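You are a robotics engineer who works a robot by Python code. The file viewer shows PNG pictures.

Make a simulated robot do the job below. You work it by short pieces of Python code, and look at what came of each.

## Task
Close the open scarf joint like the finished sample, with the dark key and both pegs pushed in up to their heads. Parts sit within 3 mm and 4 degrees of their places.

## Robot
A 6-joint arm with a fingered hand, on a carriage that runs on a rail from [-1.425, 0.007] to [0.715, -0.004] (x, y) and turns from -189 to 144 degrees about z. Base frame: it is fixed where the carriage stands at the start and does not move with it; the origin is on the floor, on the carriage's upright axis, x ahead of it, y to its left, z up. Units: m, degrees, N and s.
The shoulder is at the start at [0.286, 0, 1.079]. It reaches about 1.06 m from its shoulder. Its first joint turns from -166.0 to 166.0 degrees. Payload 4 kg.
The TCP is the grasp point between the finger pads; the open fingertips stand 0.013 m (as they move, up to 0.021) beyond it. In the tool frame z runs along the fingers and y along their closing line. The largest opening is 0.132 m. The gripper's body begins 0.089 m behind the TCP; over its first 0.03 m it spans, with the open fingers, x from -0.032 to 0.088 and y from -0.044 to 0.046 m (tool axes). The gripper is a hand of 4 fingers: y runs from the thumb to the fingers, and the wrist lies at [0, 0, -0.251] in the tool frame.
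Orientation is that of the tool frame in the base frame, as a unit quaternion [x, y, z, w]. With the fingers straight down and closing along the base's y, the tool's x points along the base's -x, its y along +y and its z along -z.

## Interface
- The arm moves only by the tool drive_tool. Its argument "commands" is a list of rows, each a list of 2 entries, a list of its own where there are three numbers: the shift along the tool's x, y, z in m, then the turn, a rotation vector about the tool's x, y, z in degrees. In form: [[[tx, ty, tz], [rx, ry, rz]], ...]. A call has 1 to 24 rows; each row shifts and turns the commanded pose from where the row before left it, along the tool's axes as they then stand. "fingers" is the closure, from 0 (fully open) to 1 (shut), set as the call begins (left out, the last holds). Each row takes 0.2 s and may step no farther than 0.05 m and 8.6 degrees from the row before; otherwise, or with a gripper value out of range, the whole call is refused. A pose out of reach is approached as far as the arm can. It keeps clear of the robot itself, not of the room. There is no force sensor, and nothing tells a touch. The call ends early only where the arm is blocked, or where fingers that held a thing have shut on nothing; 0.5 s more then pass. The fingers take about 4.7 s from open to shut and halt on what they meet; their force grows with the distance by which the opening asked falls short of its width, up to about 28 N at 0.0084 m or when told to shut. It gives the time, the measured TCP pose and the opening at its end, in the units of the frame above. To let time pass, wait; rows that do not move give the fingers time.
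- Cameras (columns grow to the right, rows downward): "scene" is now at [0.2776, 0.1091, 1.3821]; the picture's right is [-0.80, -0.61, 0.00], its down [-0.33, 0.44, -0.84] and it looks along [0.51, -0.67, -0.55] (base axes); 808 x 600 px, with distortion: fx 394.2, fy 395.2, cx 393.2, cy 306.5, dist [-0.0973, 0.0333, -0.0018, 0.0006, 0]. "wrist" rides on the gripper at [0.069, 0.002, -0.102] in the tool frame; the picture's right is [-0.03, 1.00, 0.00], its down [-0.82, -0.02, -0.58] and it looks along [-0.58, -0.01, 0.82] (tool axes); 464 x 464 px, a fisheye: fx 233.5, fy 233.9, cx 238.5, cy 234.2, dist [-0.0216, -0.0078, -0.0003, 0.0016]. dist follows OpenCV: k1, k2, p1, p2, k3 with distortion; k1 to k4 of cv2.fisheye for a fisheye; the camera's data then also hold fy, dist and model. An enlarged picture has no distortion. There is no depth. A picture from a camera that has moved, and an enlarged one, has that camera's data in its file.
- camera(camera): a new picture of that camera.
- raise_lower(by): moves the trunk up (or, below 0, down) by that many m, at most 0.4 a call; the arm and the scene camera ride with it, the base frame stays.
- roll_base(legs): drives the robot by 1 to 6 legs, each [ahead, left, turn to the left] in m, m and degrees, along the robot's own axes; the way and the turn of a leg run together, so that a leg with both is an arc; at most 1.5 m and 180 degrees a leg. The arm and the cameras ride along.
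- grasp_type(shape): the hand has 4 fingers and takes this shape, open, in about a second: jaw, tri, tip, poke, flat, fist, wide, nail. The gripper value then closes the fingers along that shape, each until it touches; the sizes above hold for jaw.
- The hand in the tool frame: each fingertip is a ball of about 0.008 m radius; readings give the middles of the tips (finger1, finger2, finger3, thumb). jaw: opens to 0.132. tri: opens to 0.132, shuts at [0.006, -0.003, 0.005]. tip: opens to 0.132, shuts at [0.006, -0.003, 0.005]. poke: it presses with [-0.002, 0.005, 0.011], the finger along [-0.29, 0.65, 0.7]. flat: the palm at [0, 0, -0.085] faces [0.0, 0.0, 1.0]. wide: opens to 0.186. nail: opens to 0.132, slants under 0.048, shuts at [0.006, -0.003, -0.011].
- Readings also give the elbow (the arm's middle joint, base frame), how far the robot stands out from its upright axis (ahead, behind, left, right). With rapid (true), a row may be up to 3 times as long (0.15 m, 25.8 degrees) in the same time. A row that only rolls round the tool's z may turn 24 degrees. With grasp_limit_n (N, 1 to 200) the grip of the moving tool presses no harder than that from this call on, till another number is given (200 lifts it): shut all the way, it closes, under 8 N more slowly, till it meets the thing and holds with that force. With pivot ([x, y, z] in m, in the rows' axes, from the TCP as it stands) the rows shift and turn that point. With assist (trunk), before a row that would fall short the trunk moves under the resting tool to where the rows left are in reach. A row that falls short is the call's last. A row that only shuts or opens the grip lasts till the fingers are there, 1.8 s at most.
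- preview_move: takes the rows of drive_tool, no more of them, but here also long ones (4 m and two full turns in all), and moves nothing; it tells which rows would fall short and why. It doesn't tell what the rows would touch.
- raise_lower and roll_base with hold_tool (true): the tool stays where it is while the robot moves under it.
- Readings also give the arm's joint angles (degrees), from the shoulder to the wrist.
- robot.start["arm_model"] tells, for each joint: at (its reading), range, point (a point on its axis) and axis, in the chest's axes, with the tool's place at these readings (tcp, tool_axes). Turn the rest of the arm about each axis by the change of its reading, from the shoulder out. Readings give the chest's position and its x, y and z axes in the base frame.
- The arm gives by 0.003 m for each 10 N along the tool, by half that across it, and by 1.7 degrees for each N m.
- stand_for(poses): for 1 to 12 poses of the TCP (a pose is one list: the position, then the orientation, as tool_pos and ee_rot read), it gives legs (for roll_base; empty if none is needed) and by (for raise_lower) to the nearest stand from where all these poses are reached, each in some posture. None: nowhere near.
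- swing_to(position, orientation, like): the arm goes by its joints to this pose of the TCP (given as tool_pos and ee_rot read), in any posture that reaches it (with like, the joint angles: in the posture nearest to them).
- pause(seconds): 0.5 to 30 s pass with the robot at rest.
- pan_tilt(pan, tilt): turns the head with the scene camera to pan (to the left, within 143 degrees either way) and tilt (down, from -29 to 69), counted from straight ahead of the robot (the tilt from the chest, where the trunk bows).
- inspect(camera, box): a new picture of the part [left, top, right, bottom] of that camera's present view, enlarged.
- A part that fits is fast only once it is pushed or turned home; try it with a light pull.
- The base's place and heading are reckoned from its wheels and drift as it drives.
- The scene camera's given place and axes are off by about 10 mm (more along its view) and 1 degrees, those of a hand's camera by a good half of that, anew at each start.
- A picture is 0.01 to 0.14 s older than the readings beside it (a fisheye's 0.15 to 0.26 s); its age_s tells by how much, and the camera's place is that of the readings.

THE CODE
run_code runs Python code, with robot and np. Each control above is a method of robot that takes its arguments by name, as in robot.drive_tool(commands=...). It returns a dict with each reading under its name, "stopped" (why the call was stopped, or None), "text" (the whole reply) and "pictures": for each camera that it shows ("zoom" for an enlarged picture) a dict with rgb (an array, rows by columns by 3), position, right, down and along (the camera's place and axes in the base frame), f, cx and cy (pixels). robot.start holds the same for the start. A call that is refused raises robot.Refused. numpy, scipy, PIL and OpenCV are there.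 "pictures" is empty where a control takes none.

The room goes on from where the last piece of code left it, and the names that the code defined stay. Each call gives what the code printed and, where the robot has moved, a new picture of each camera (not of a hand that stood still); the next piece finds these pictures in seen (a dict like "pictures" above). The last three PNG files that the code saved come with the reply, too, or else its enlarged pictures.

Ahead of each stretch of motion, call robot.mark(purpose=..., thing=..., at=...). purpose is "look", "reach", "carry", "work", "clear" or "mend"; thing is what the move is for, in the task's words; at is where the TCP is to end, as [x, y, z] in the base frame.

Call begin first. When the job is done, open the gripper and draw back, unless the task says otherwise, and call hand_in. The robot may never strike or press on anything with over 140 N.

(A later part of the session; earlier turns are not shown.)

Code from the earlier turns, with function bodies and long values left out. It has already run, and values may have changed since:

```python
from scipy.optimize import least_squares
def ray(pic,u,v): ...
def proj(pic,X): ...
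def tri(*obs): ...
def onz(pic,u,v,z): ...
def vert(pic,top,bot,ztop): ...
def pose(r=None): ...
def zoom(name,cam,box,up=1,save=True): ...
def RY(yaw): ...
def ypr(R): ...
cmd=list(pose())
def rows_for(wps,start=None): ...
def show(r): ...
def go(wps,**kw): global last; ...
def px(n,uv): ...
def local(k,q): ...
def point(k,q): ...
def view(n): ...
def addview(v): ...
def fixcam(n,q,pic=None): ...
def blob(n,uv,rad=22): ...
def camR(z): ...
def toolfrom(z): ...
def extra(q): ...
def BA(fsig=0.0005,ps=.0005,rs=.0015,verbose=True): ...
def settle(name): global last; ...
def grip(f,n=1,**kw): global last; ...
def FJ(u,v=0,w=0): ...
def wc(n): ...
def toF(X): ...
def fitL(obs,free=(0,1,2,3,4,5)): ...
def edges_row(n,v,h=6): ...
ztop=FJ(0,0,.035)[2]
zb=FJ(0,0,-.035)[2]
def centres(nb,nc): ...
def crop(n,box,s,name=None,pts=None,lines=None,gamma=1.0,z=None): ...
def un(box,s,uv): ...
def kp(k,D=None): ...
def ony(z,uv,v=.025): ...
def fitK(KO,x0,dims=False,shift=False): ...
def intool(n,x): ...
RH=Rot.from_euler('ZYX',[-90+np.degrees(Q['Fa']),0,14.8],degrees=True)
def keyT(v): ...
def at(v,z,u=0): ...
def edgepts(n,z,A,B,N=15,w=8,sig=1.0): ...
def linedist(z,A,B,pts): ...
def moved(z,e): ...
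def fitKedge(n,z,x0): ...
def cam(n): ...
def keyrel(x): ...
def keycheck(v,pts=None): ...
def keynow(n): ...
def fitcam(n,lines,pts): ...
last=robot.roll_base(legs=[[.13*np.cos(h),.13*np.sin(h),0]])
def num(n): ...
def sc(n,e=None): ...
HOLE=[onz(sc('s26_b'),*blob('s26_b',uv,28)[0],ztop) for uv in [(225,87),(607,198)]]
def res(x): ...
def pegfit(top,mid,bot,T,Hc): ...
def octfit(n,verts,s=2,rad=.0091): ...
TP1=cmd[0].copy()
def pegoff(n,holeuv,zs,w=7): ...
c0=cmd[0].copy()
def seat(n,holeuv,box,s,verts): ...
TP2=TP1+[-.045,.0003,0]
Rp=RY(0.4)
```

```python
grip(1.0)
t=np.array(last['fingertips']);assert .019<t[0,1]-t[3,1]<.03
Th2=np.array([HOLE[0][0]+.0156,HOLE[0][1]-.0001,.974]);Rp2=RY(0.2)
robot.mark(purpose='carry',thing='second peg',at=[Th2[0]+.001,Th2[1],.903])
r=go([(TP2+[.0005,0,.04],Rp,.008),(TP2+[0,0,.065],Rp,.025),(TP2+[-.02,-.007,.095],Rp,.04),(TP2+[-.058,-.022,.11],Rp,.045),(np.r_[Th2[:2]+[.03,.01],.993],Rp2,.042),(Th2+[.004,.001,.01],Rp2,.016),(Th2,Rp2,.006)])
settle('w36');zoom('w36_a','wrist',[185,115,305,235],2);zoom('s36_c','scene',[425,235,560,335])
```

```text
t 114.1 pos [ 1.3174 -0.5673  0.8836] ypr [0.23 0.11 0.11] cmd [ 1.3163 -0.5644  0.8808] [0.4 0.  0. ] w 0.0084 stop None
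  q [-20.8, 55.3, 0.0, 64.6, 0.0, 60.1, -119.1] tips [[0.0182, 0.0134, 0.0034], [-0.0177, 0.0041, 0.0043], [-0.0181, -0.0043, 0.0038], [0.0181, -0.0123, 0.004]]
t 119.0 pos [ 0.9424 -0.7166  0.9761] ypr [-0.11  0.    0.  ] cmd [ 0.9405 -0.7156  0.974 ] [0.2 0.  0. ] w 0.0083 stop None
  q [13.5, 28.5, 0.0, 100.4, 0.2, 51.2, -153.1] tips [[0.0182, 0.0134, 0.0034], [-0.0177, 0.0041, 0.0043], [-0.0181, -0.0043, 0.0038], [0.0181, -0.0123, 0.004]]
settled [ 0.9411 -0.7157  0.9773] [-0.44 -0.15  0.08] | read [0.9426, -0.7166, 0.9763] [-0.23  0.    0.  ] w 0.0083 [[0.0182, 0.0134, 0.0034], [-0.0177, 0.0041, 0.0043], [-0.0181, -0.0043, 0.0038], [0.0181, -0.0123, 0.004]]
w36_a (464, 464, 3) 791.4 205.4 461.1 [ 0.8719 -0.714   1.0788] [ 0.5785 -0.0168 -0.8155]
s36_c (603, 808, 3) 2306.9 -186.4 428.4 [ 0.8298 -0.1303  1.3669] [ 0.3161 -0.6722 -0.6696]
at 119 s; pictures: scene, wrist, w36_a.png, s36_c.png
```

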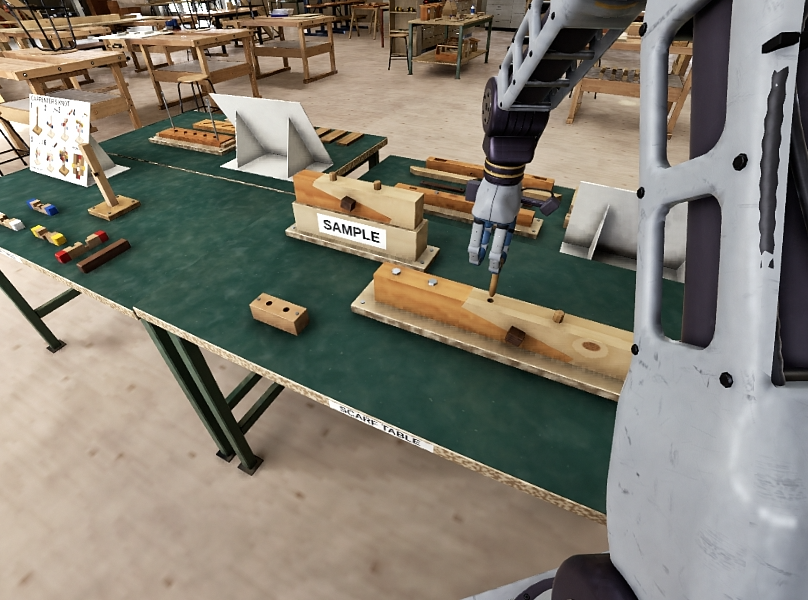

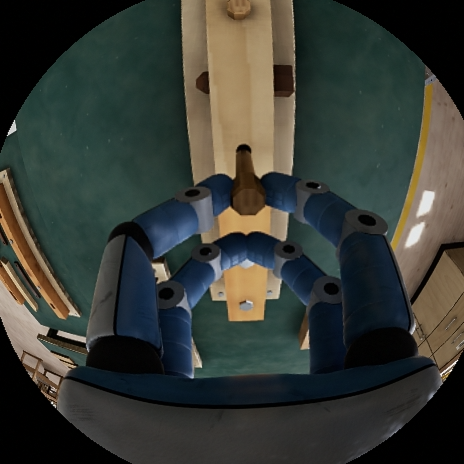

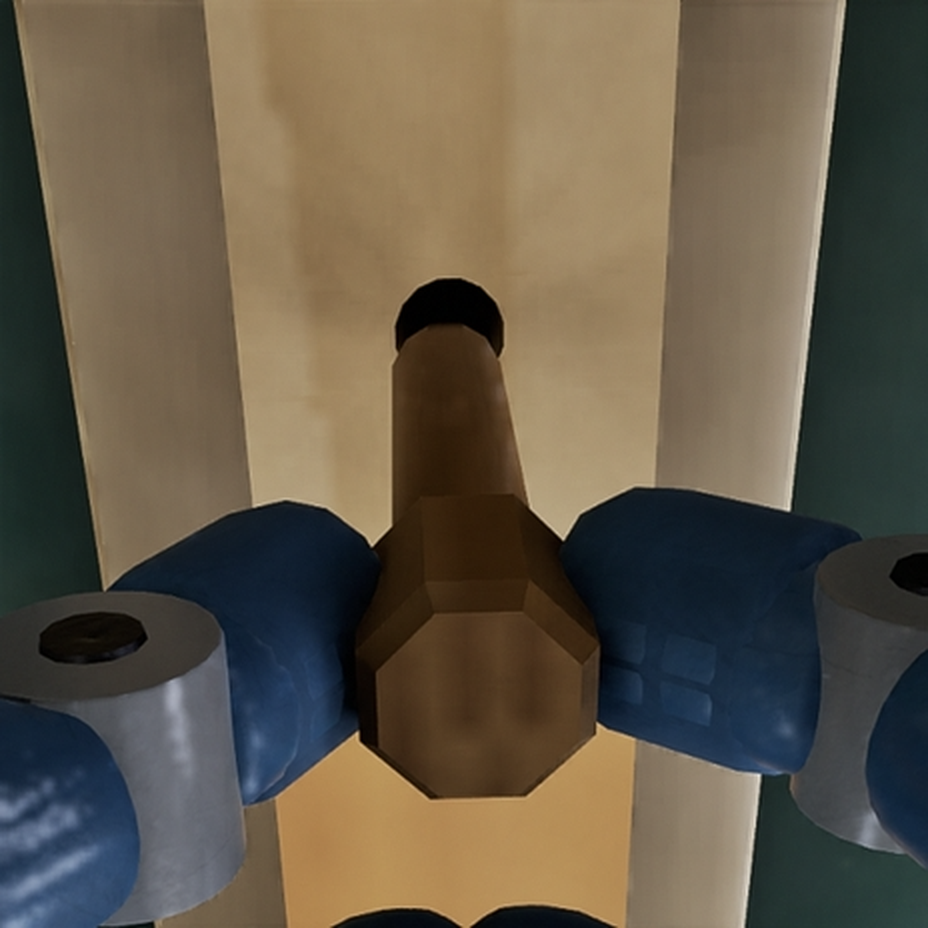

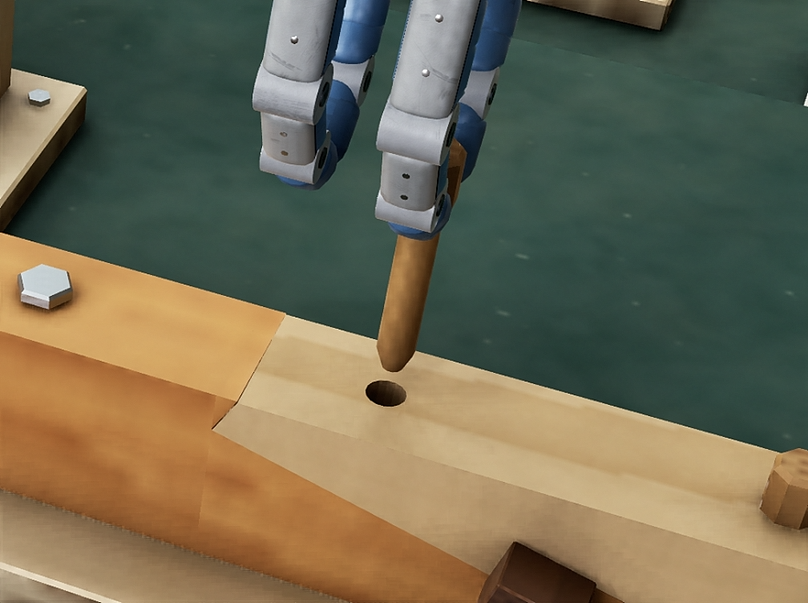

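```python
h36=(385.7,393.4)
pegoff('s36_c',h36,(.022,.055))
pegoff('w36_a',un((0,0),2,(449.5,332)),(.024,.05),5)
print(toF(onz(sc('s36_c'),*h36,ztop))*1e3)
E=edges_row('w36_a',60);print([(round(toF(onz(wc('w36_a'),u,60,ztop))[1]*1e3,1),round(toF(onz(wc('w36_a'),u,60,zb))[1]*1e3,1),int(s)) for u,s in E])
crop('s36_c',(190,290,420,450),4)
```

```text
s36_c hole [ 0.9239 -0.7147  0.8887] side [0.99 0.15 0.  ] dia 11.94 offset mm at low -0.05, high -0.16; lean -0.20 deg
w36_a hole [ 0.9247 -0.7143  0.8887] side [-0.07  1.    0.  ] dia 11.97 offset mm at low -0.74, high -0.60; lean 0.29 deg
[61.373   0.7175 35.    ]
[(np.float64(-44.2), np.float64(-59.3), 66), (np.float64(-24.1), np.float64(-31.9), 36), (np.float64(26.1), np.float64(36.5), 36), (np.float64(42.6), np.float64(59.1), 20), (np.float64(43.5), np.float64(60.3), 103)]
at 119 s; pictures: s36_c_c.png
```

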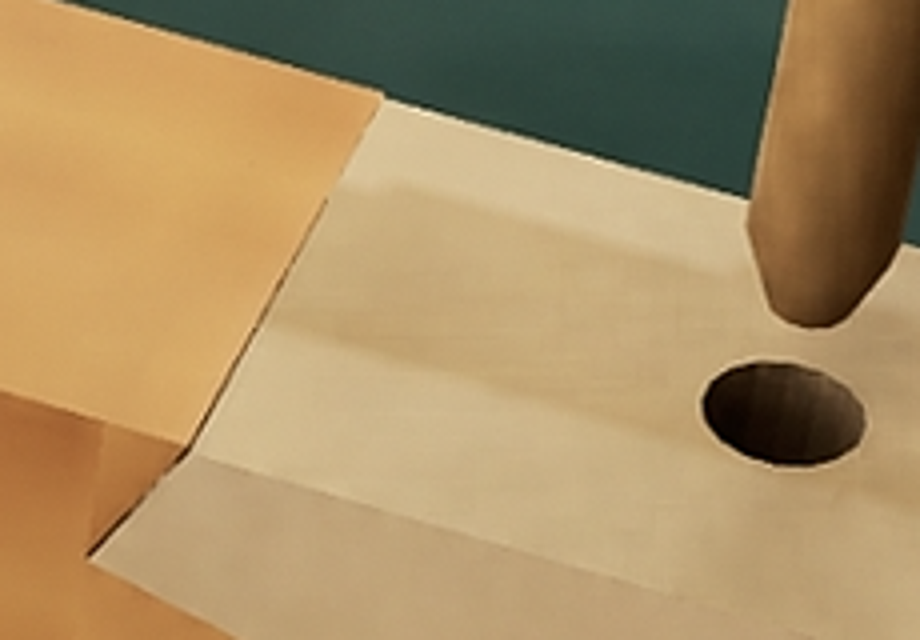

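```python
c0=cmd[0]+[.0001,.0003,0];Z=lambda z:np.r_[c0[:2],z]
robot.mark(purpose='work',thing='second peg',at=[c0[0]+.001,c0[1],.903])
r=go([(Z(.969),Rp2,.005),(Z(.912),Rp2,.004),(Z(.901),Rp2,.003),(Z(.8975),Rp2,.0018)])
settle('w37');zoom('w37_a','wrist',[200,145,290,235],2);zoom('s37_c','scene',[425,235,560,335])
```

```text
t 124.2 pos [ 0.9416 -0.7155  0.9037] ypr [-0.23  0.11 -0.  ] cmd [ 0.9406 -0.7153  0.8975] [0.2 0.  0. ] w 0.0084 stop None
  q [13.3, 34.6, 0.0, 103.2, 0.0, 42.4, -152.7] tips [[0.0182, 0.0134, 0.0034], [-0.0177, 0.0041, 0.0043], [-0.0181, -0.0043, 0.0038], [0.0181, -0.0123, 0.004]]
settled [ 0.9403 -0.715   0.9026] [-0.37  0.07  0.04] | read [0.9416, -0.7155, 0.9036] [-0.23  0.23  0.11] w 0.0084 [[0.0182, 0.0134, 0.0034], [-0.0177, 0.0041, 0.0043], [-0.0181, -0.0043, 0.0038], [0.0181, -0.0123, 0.004]]
w37_a (464, 464, 3) 1121.0 197.3 459.9 [ 0.8714 -0.7133  1.0043] [ 0.5755 -0.0168 -0.8177]
s37_c (603, 808, 3) 2306.9 -186.4 428.4 [ 0.8297 -0.13    1.367 ] [ 0.3162 -0.6723 -0.6693]
at 125 s; pictures: scene, wrist, w37_a.png, s37_c.png
```

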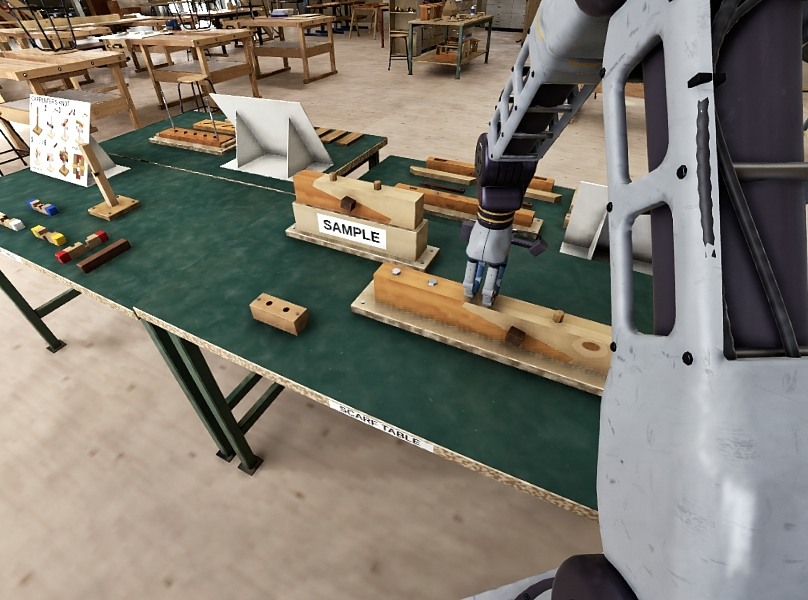

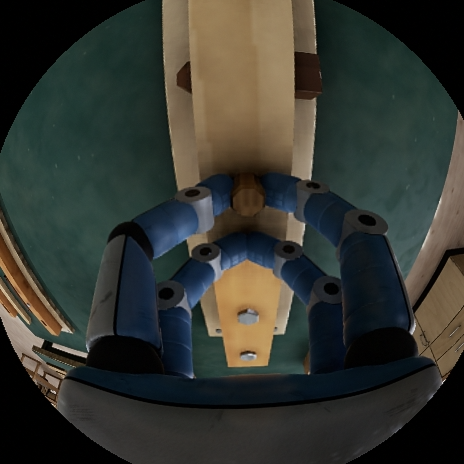

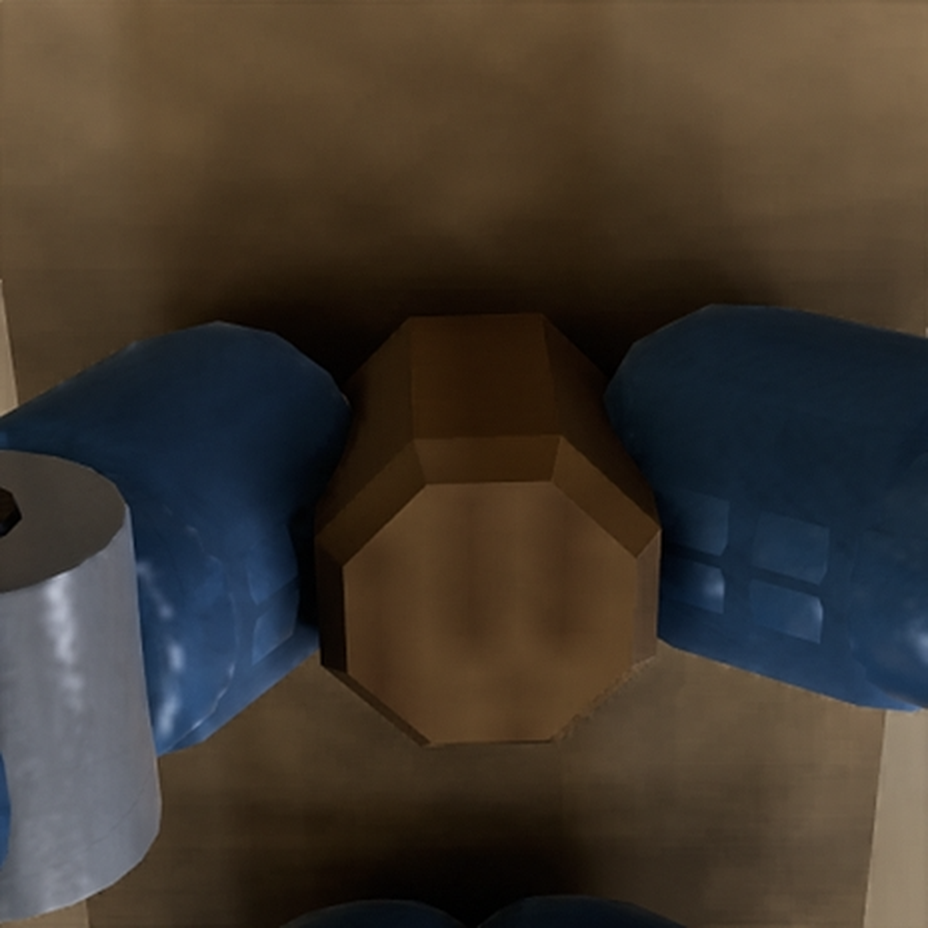

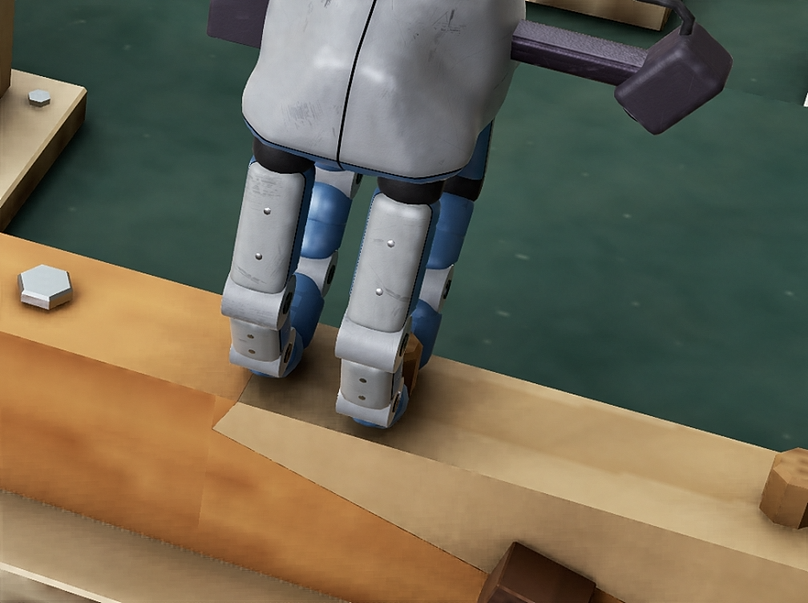

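```python
robot.mark(purpose='clear',thing='second peg',at=[1.0,-.64,1.03])
r=go([(Z(.9016),Rp2,.005)],fingers=0.65)
if last['gripper_width']<.03: grip(0.65)
t=np.array(last['fingertips']);assert t[0,1]-t[3,1]>.04
r=go([(Z(.935),Rp2,.012),([.955,-.70,.975],Rp2,.03),([1.0,-.64,1.03],Rp2,.035)],fingers=0.3)
settle('w38')
zoom('s38_c','scene',[425,235,560,335],save=False);crop('s38_c',(330,310,460,430),7)
zoom('s38_a','scene',[450,270,600,385])
zoom('w38_a','wrist',[150,0,290,140],2)
```

```text
t 125.4 pos [ 0.9427 -0.716   0.9036] ypr [-0.34 -0.23  0.23] cmd [ 0.9406 -0.7153  0.9016] [0.2 0.  0. ] w 0.0113 stop None
  q [13.3, 34.4, 0.0, 103.2, 0.2, 42.4, -153.0] tips [[0.0181, 0.016, 0.0057], [-0.0173, 0.0062, 0.0045], [-0.0178, -0.006, 0.0042], [0.0181, -0.0139, 0.0051]]
t 126.2 pos [ 0.9414 -0.7153  0.9026] ypr [-0.34 -0.34  0.23] cmd [ 0.9406 -0.7153  0.9016] [0.2 0.  0. ] w 0.0559 stop None
  q [13.4, 34.5, 0.0, 103.3, 0.3, 42.3, -153.1] tips [[0.0181, 0.0394, 0.0051], [-0.0185, 0.0357, 0.0046], [-0.0183, -0.0361, 0.0054], [0.0186, -0.0345, 0.0052]]
t 128.4 pos [ 1.0011 -0.6414  1.0316] ypr [-0.34 -0.23  0.12] cmd [ 1.   -0.64  1.03] [0.2 0.  0. ] w 0.0886 stop None
  q [3.6, 20.9, 0.0, 103.2, 0.1, 55.8, -143.1] tips [[0.0182, 0.0537, 0.0049], [-0.018, 0.0546, 0.0047], [-0.0178, -0.0539, 0.0047], [0.0177, -0.0542, 0.0051]]
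settled [ 1.002  -0.6389  1.0317] [-0.26 -0.23  0.1 ] | read [1.0012, -0.6413, 1.0316] [-0.34 -0.34  0.23] w 0.0886 [[0.0182, 0.0537, 0.0049], [-0.018, 0.0546, 0.0047], [-0.0178, -0.0539, 0.0047], [0.0177, -0.0542, 0.0051]]
s38_c (603, 808, 3) 2306.9 -186.4 428.4 [ 0.8298 -0.1303  1.3669] [ 0.3161 -0.6722 -0.6696]
s38_a (603, 808, 3) 2013.3 -284.9 189.6 [ 0.8298 -0.1303  1.3669] [ 0.3161 -0.6722 -0.6696]
w38_a (464, 464, 3) 319.0 284.4 600.6 [ 0.9326 -0.6374  1.1331] [ 0.5797 -0.0148 -0.8147]
at 129 s; pictures: scene, wrist, s38_c_c.png, s38_a.png, w38_a.png
```

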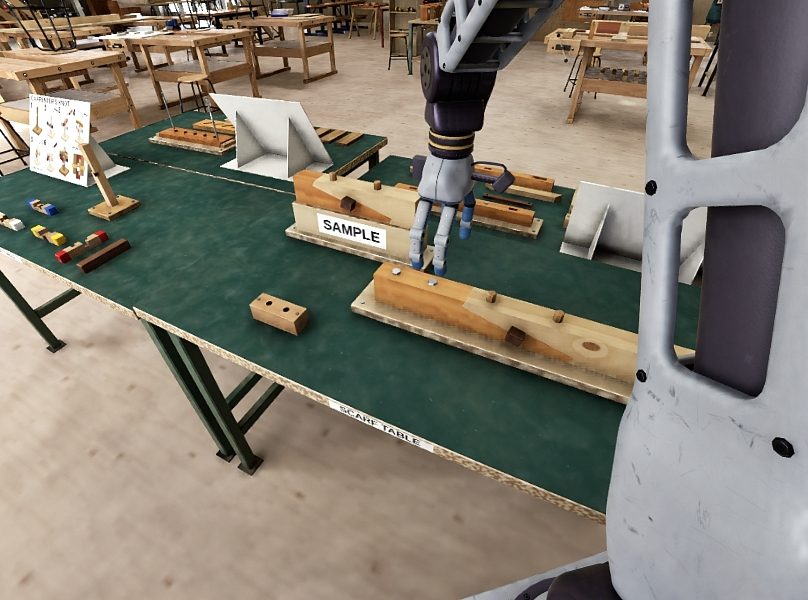

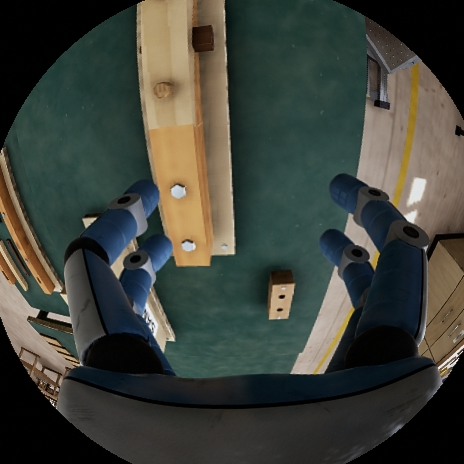

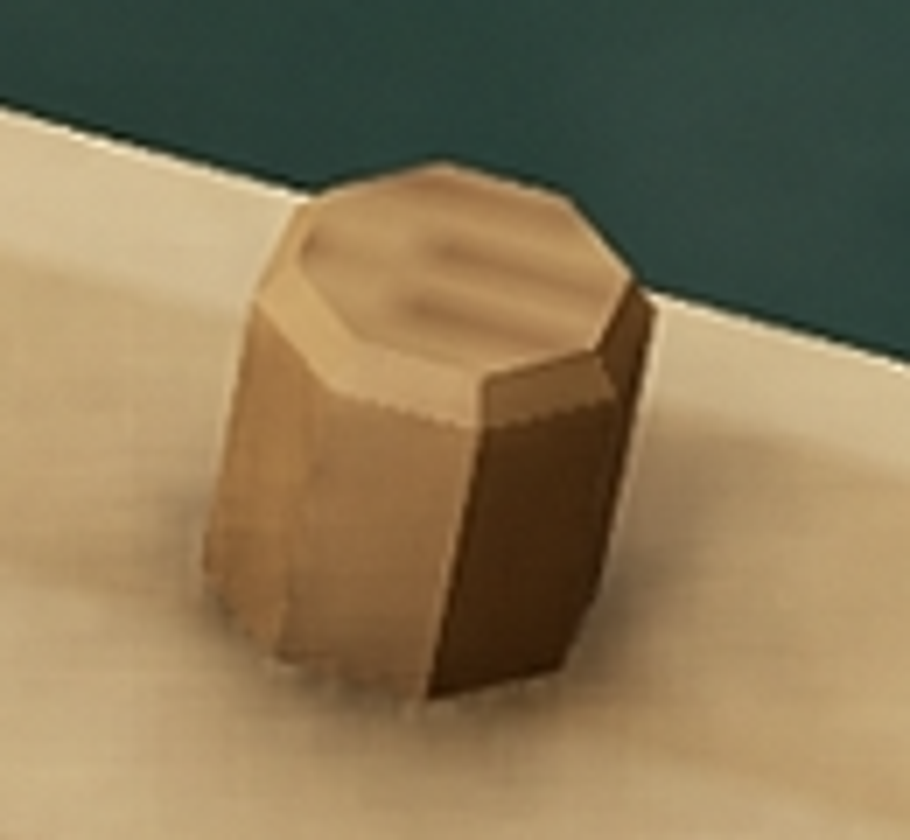

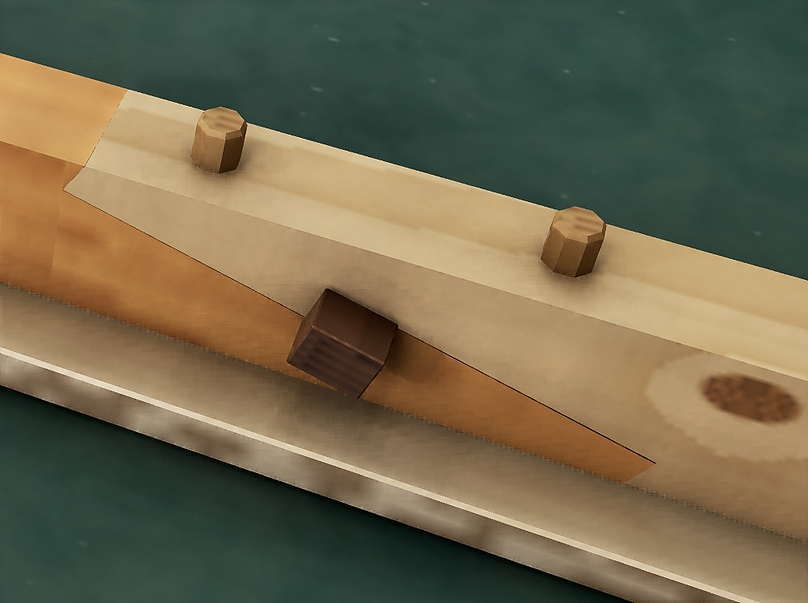

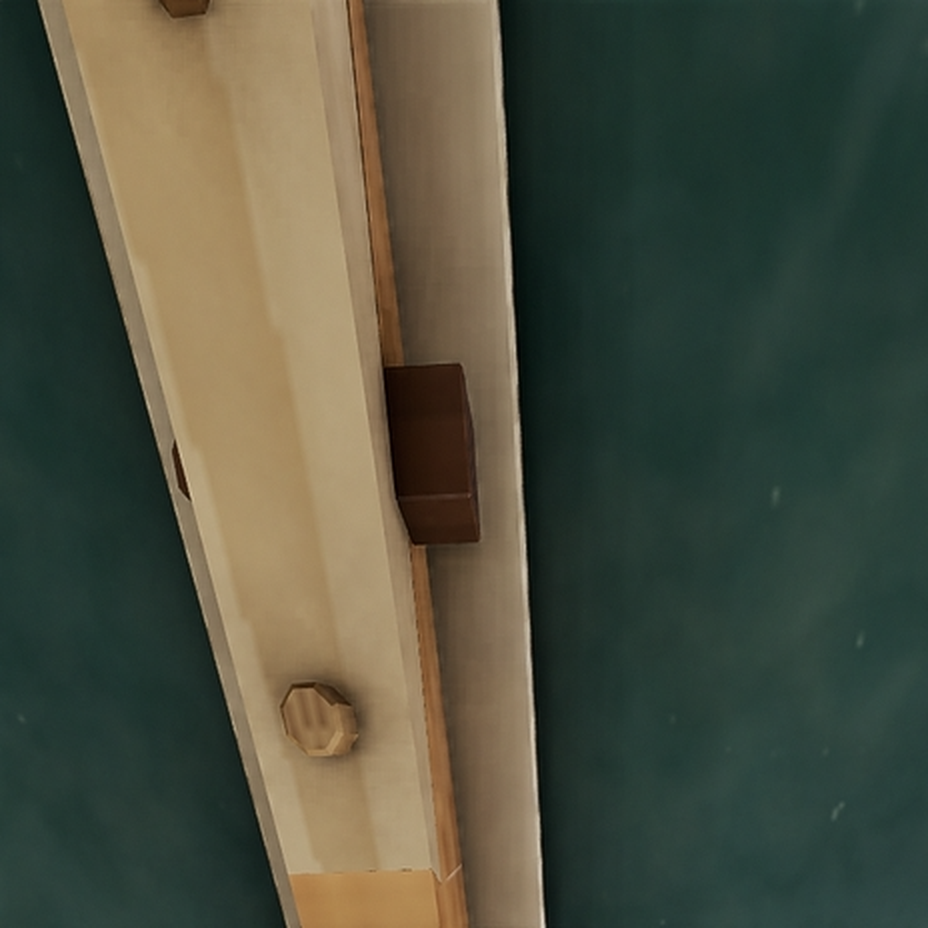

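```python
seat('s38_c',h36,(330,310),7,[(203,565),(277,660),(428,701),(562,669)])
fitL({'s38_a':dict(L_Ff=(128,90),L_Fn=(85,167),L_Tn=(64,190),L_An=(624,485))},(0,1,5))
ko={'f+t':(327,287),'f-t':(399,325),'b-t':(384,364),'b+d':(287,361),'b-d':(358,400)}
s=least_squares(lambda x:np.concatenate([proj(sc('s38_a'),FJ(x[1],x[0],0)+RH.apply(kp(k)))[0]-uv for k,uv in ko.items()]),[.025,0],x_scale=.001);print('key gap mm',(s.x[0]-.025)*1e3)
```

```text
gap mm 1.0181038409758678 [-0.0003  0.3953  0.0091] [-0.2  0.  -0.  -0.2 -0.1  0.2  0.3 -0.  -0.1]
mm [-0.67  0.57  0.  ] ± [0.13 0.21 0.  ] deg [ 0.    0.   -0.12] ± [0.   0.   0.11] res [ 0.  -0.1 -0.1 -0.2 -0.5 -0.1  0.6  0.1]
[]
key gap mm 0.937498036153072
at 129 s; pictures: none, as the robot has not moved
```

Request:
hand_in()

```text
Handed in.
```

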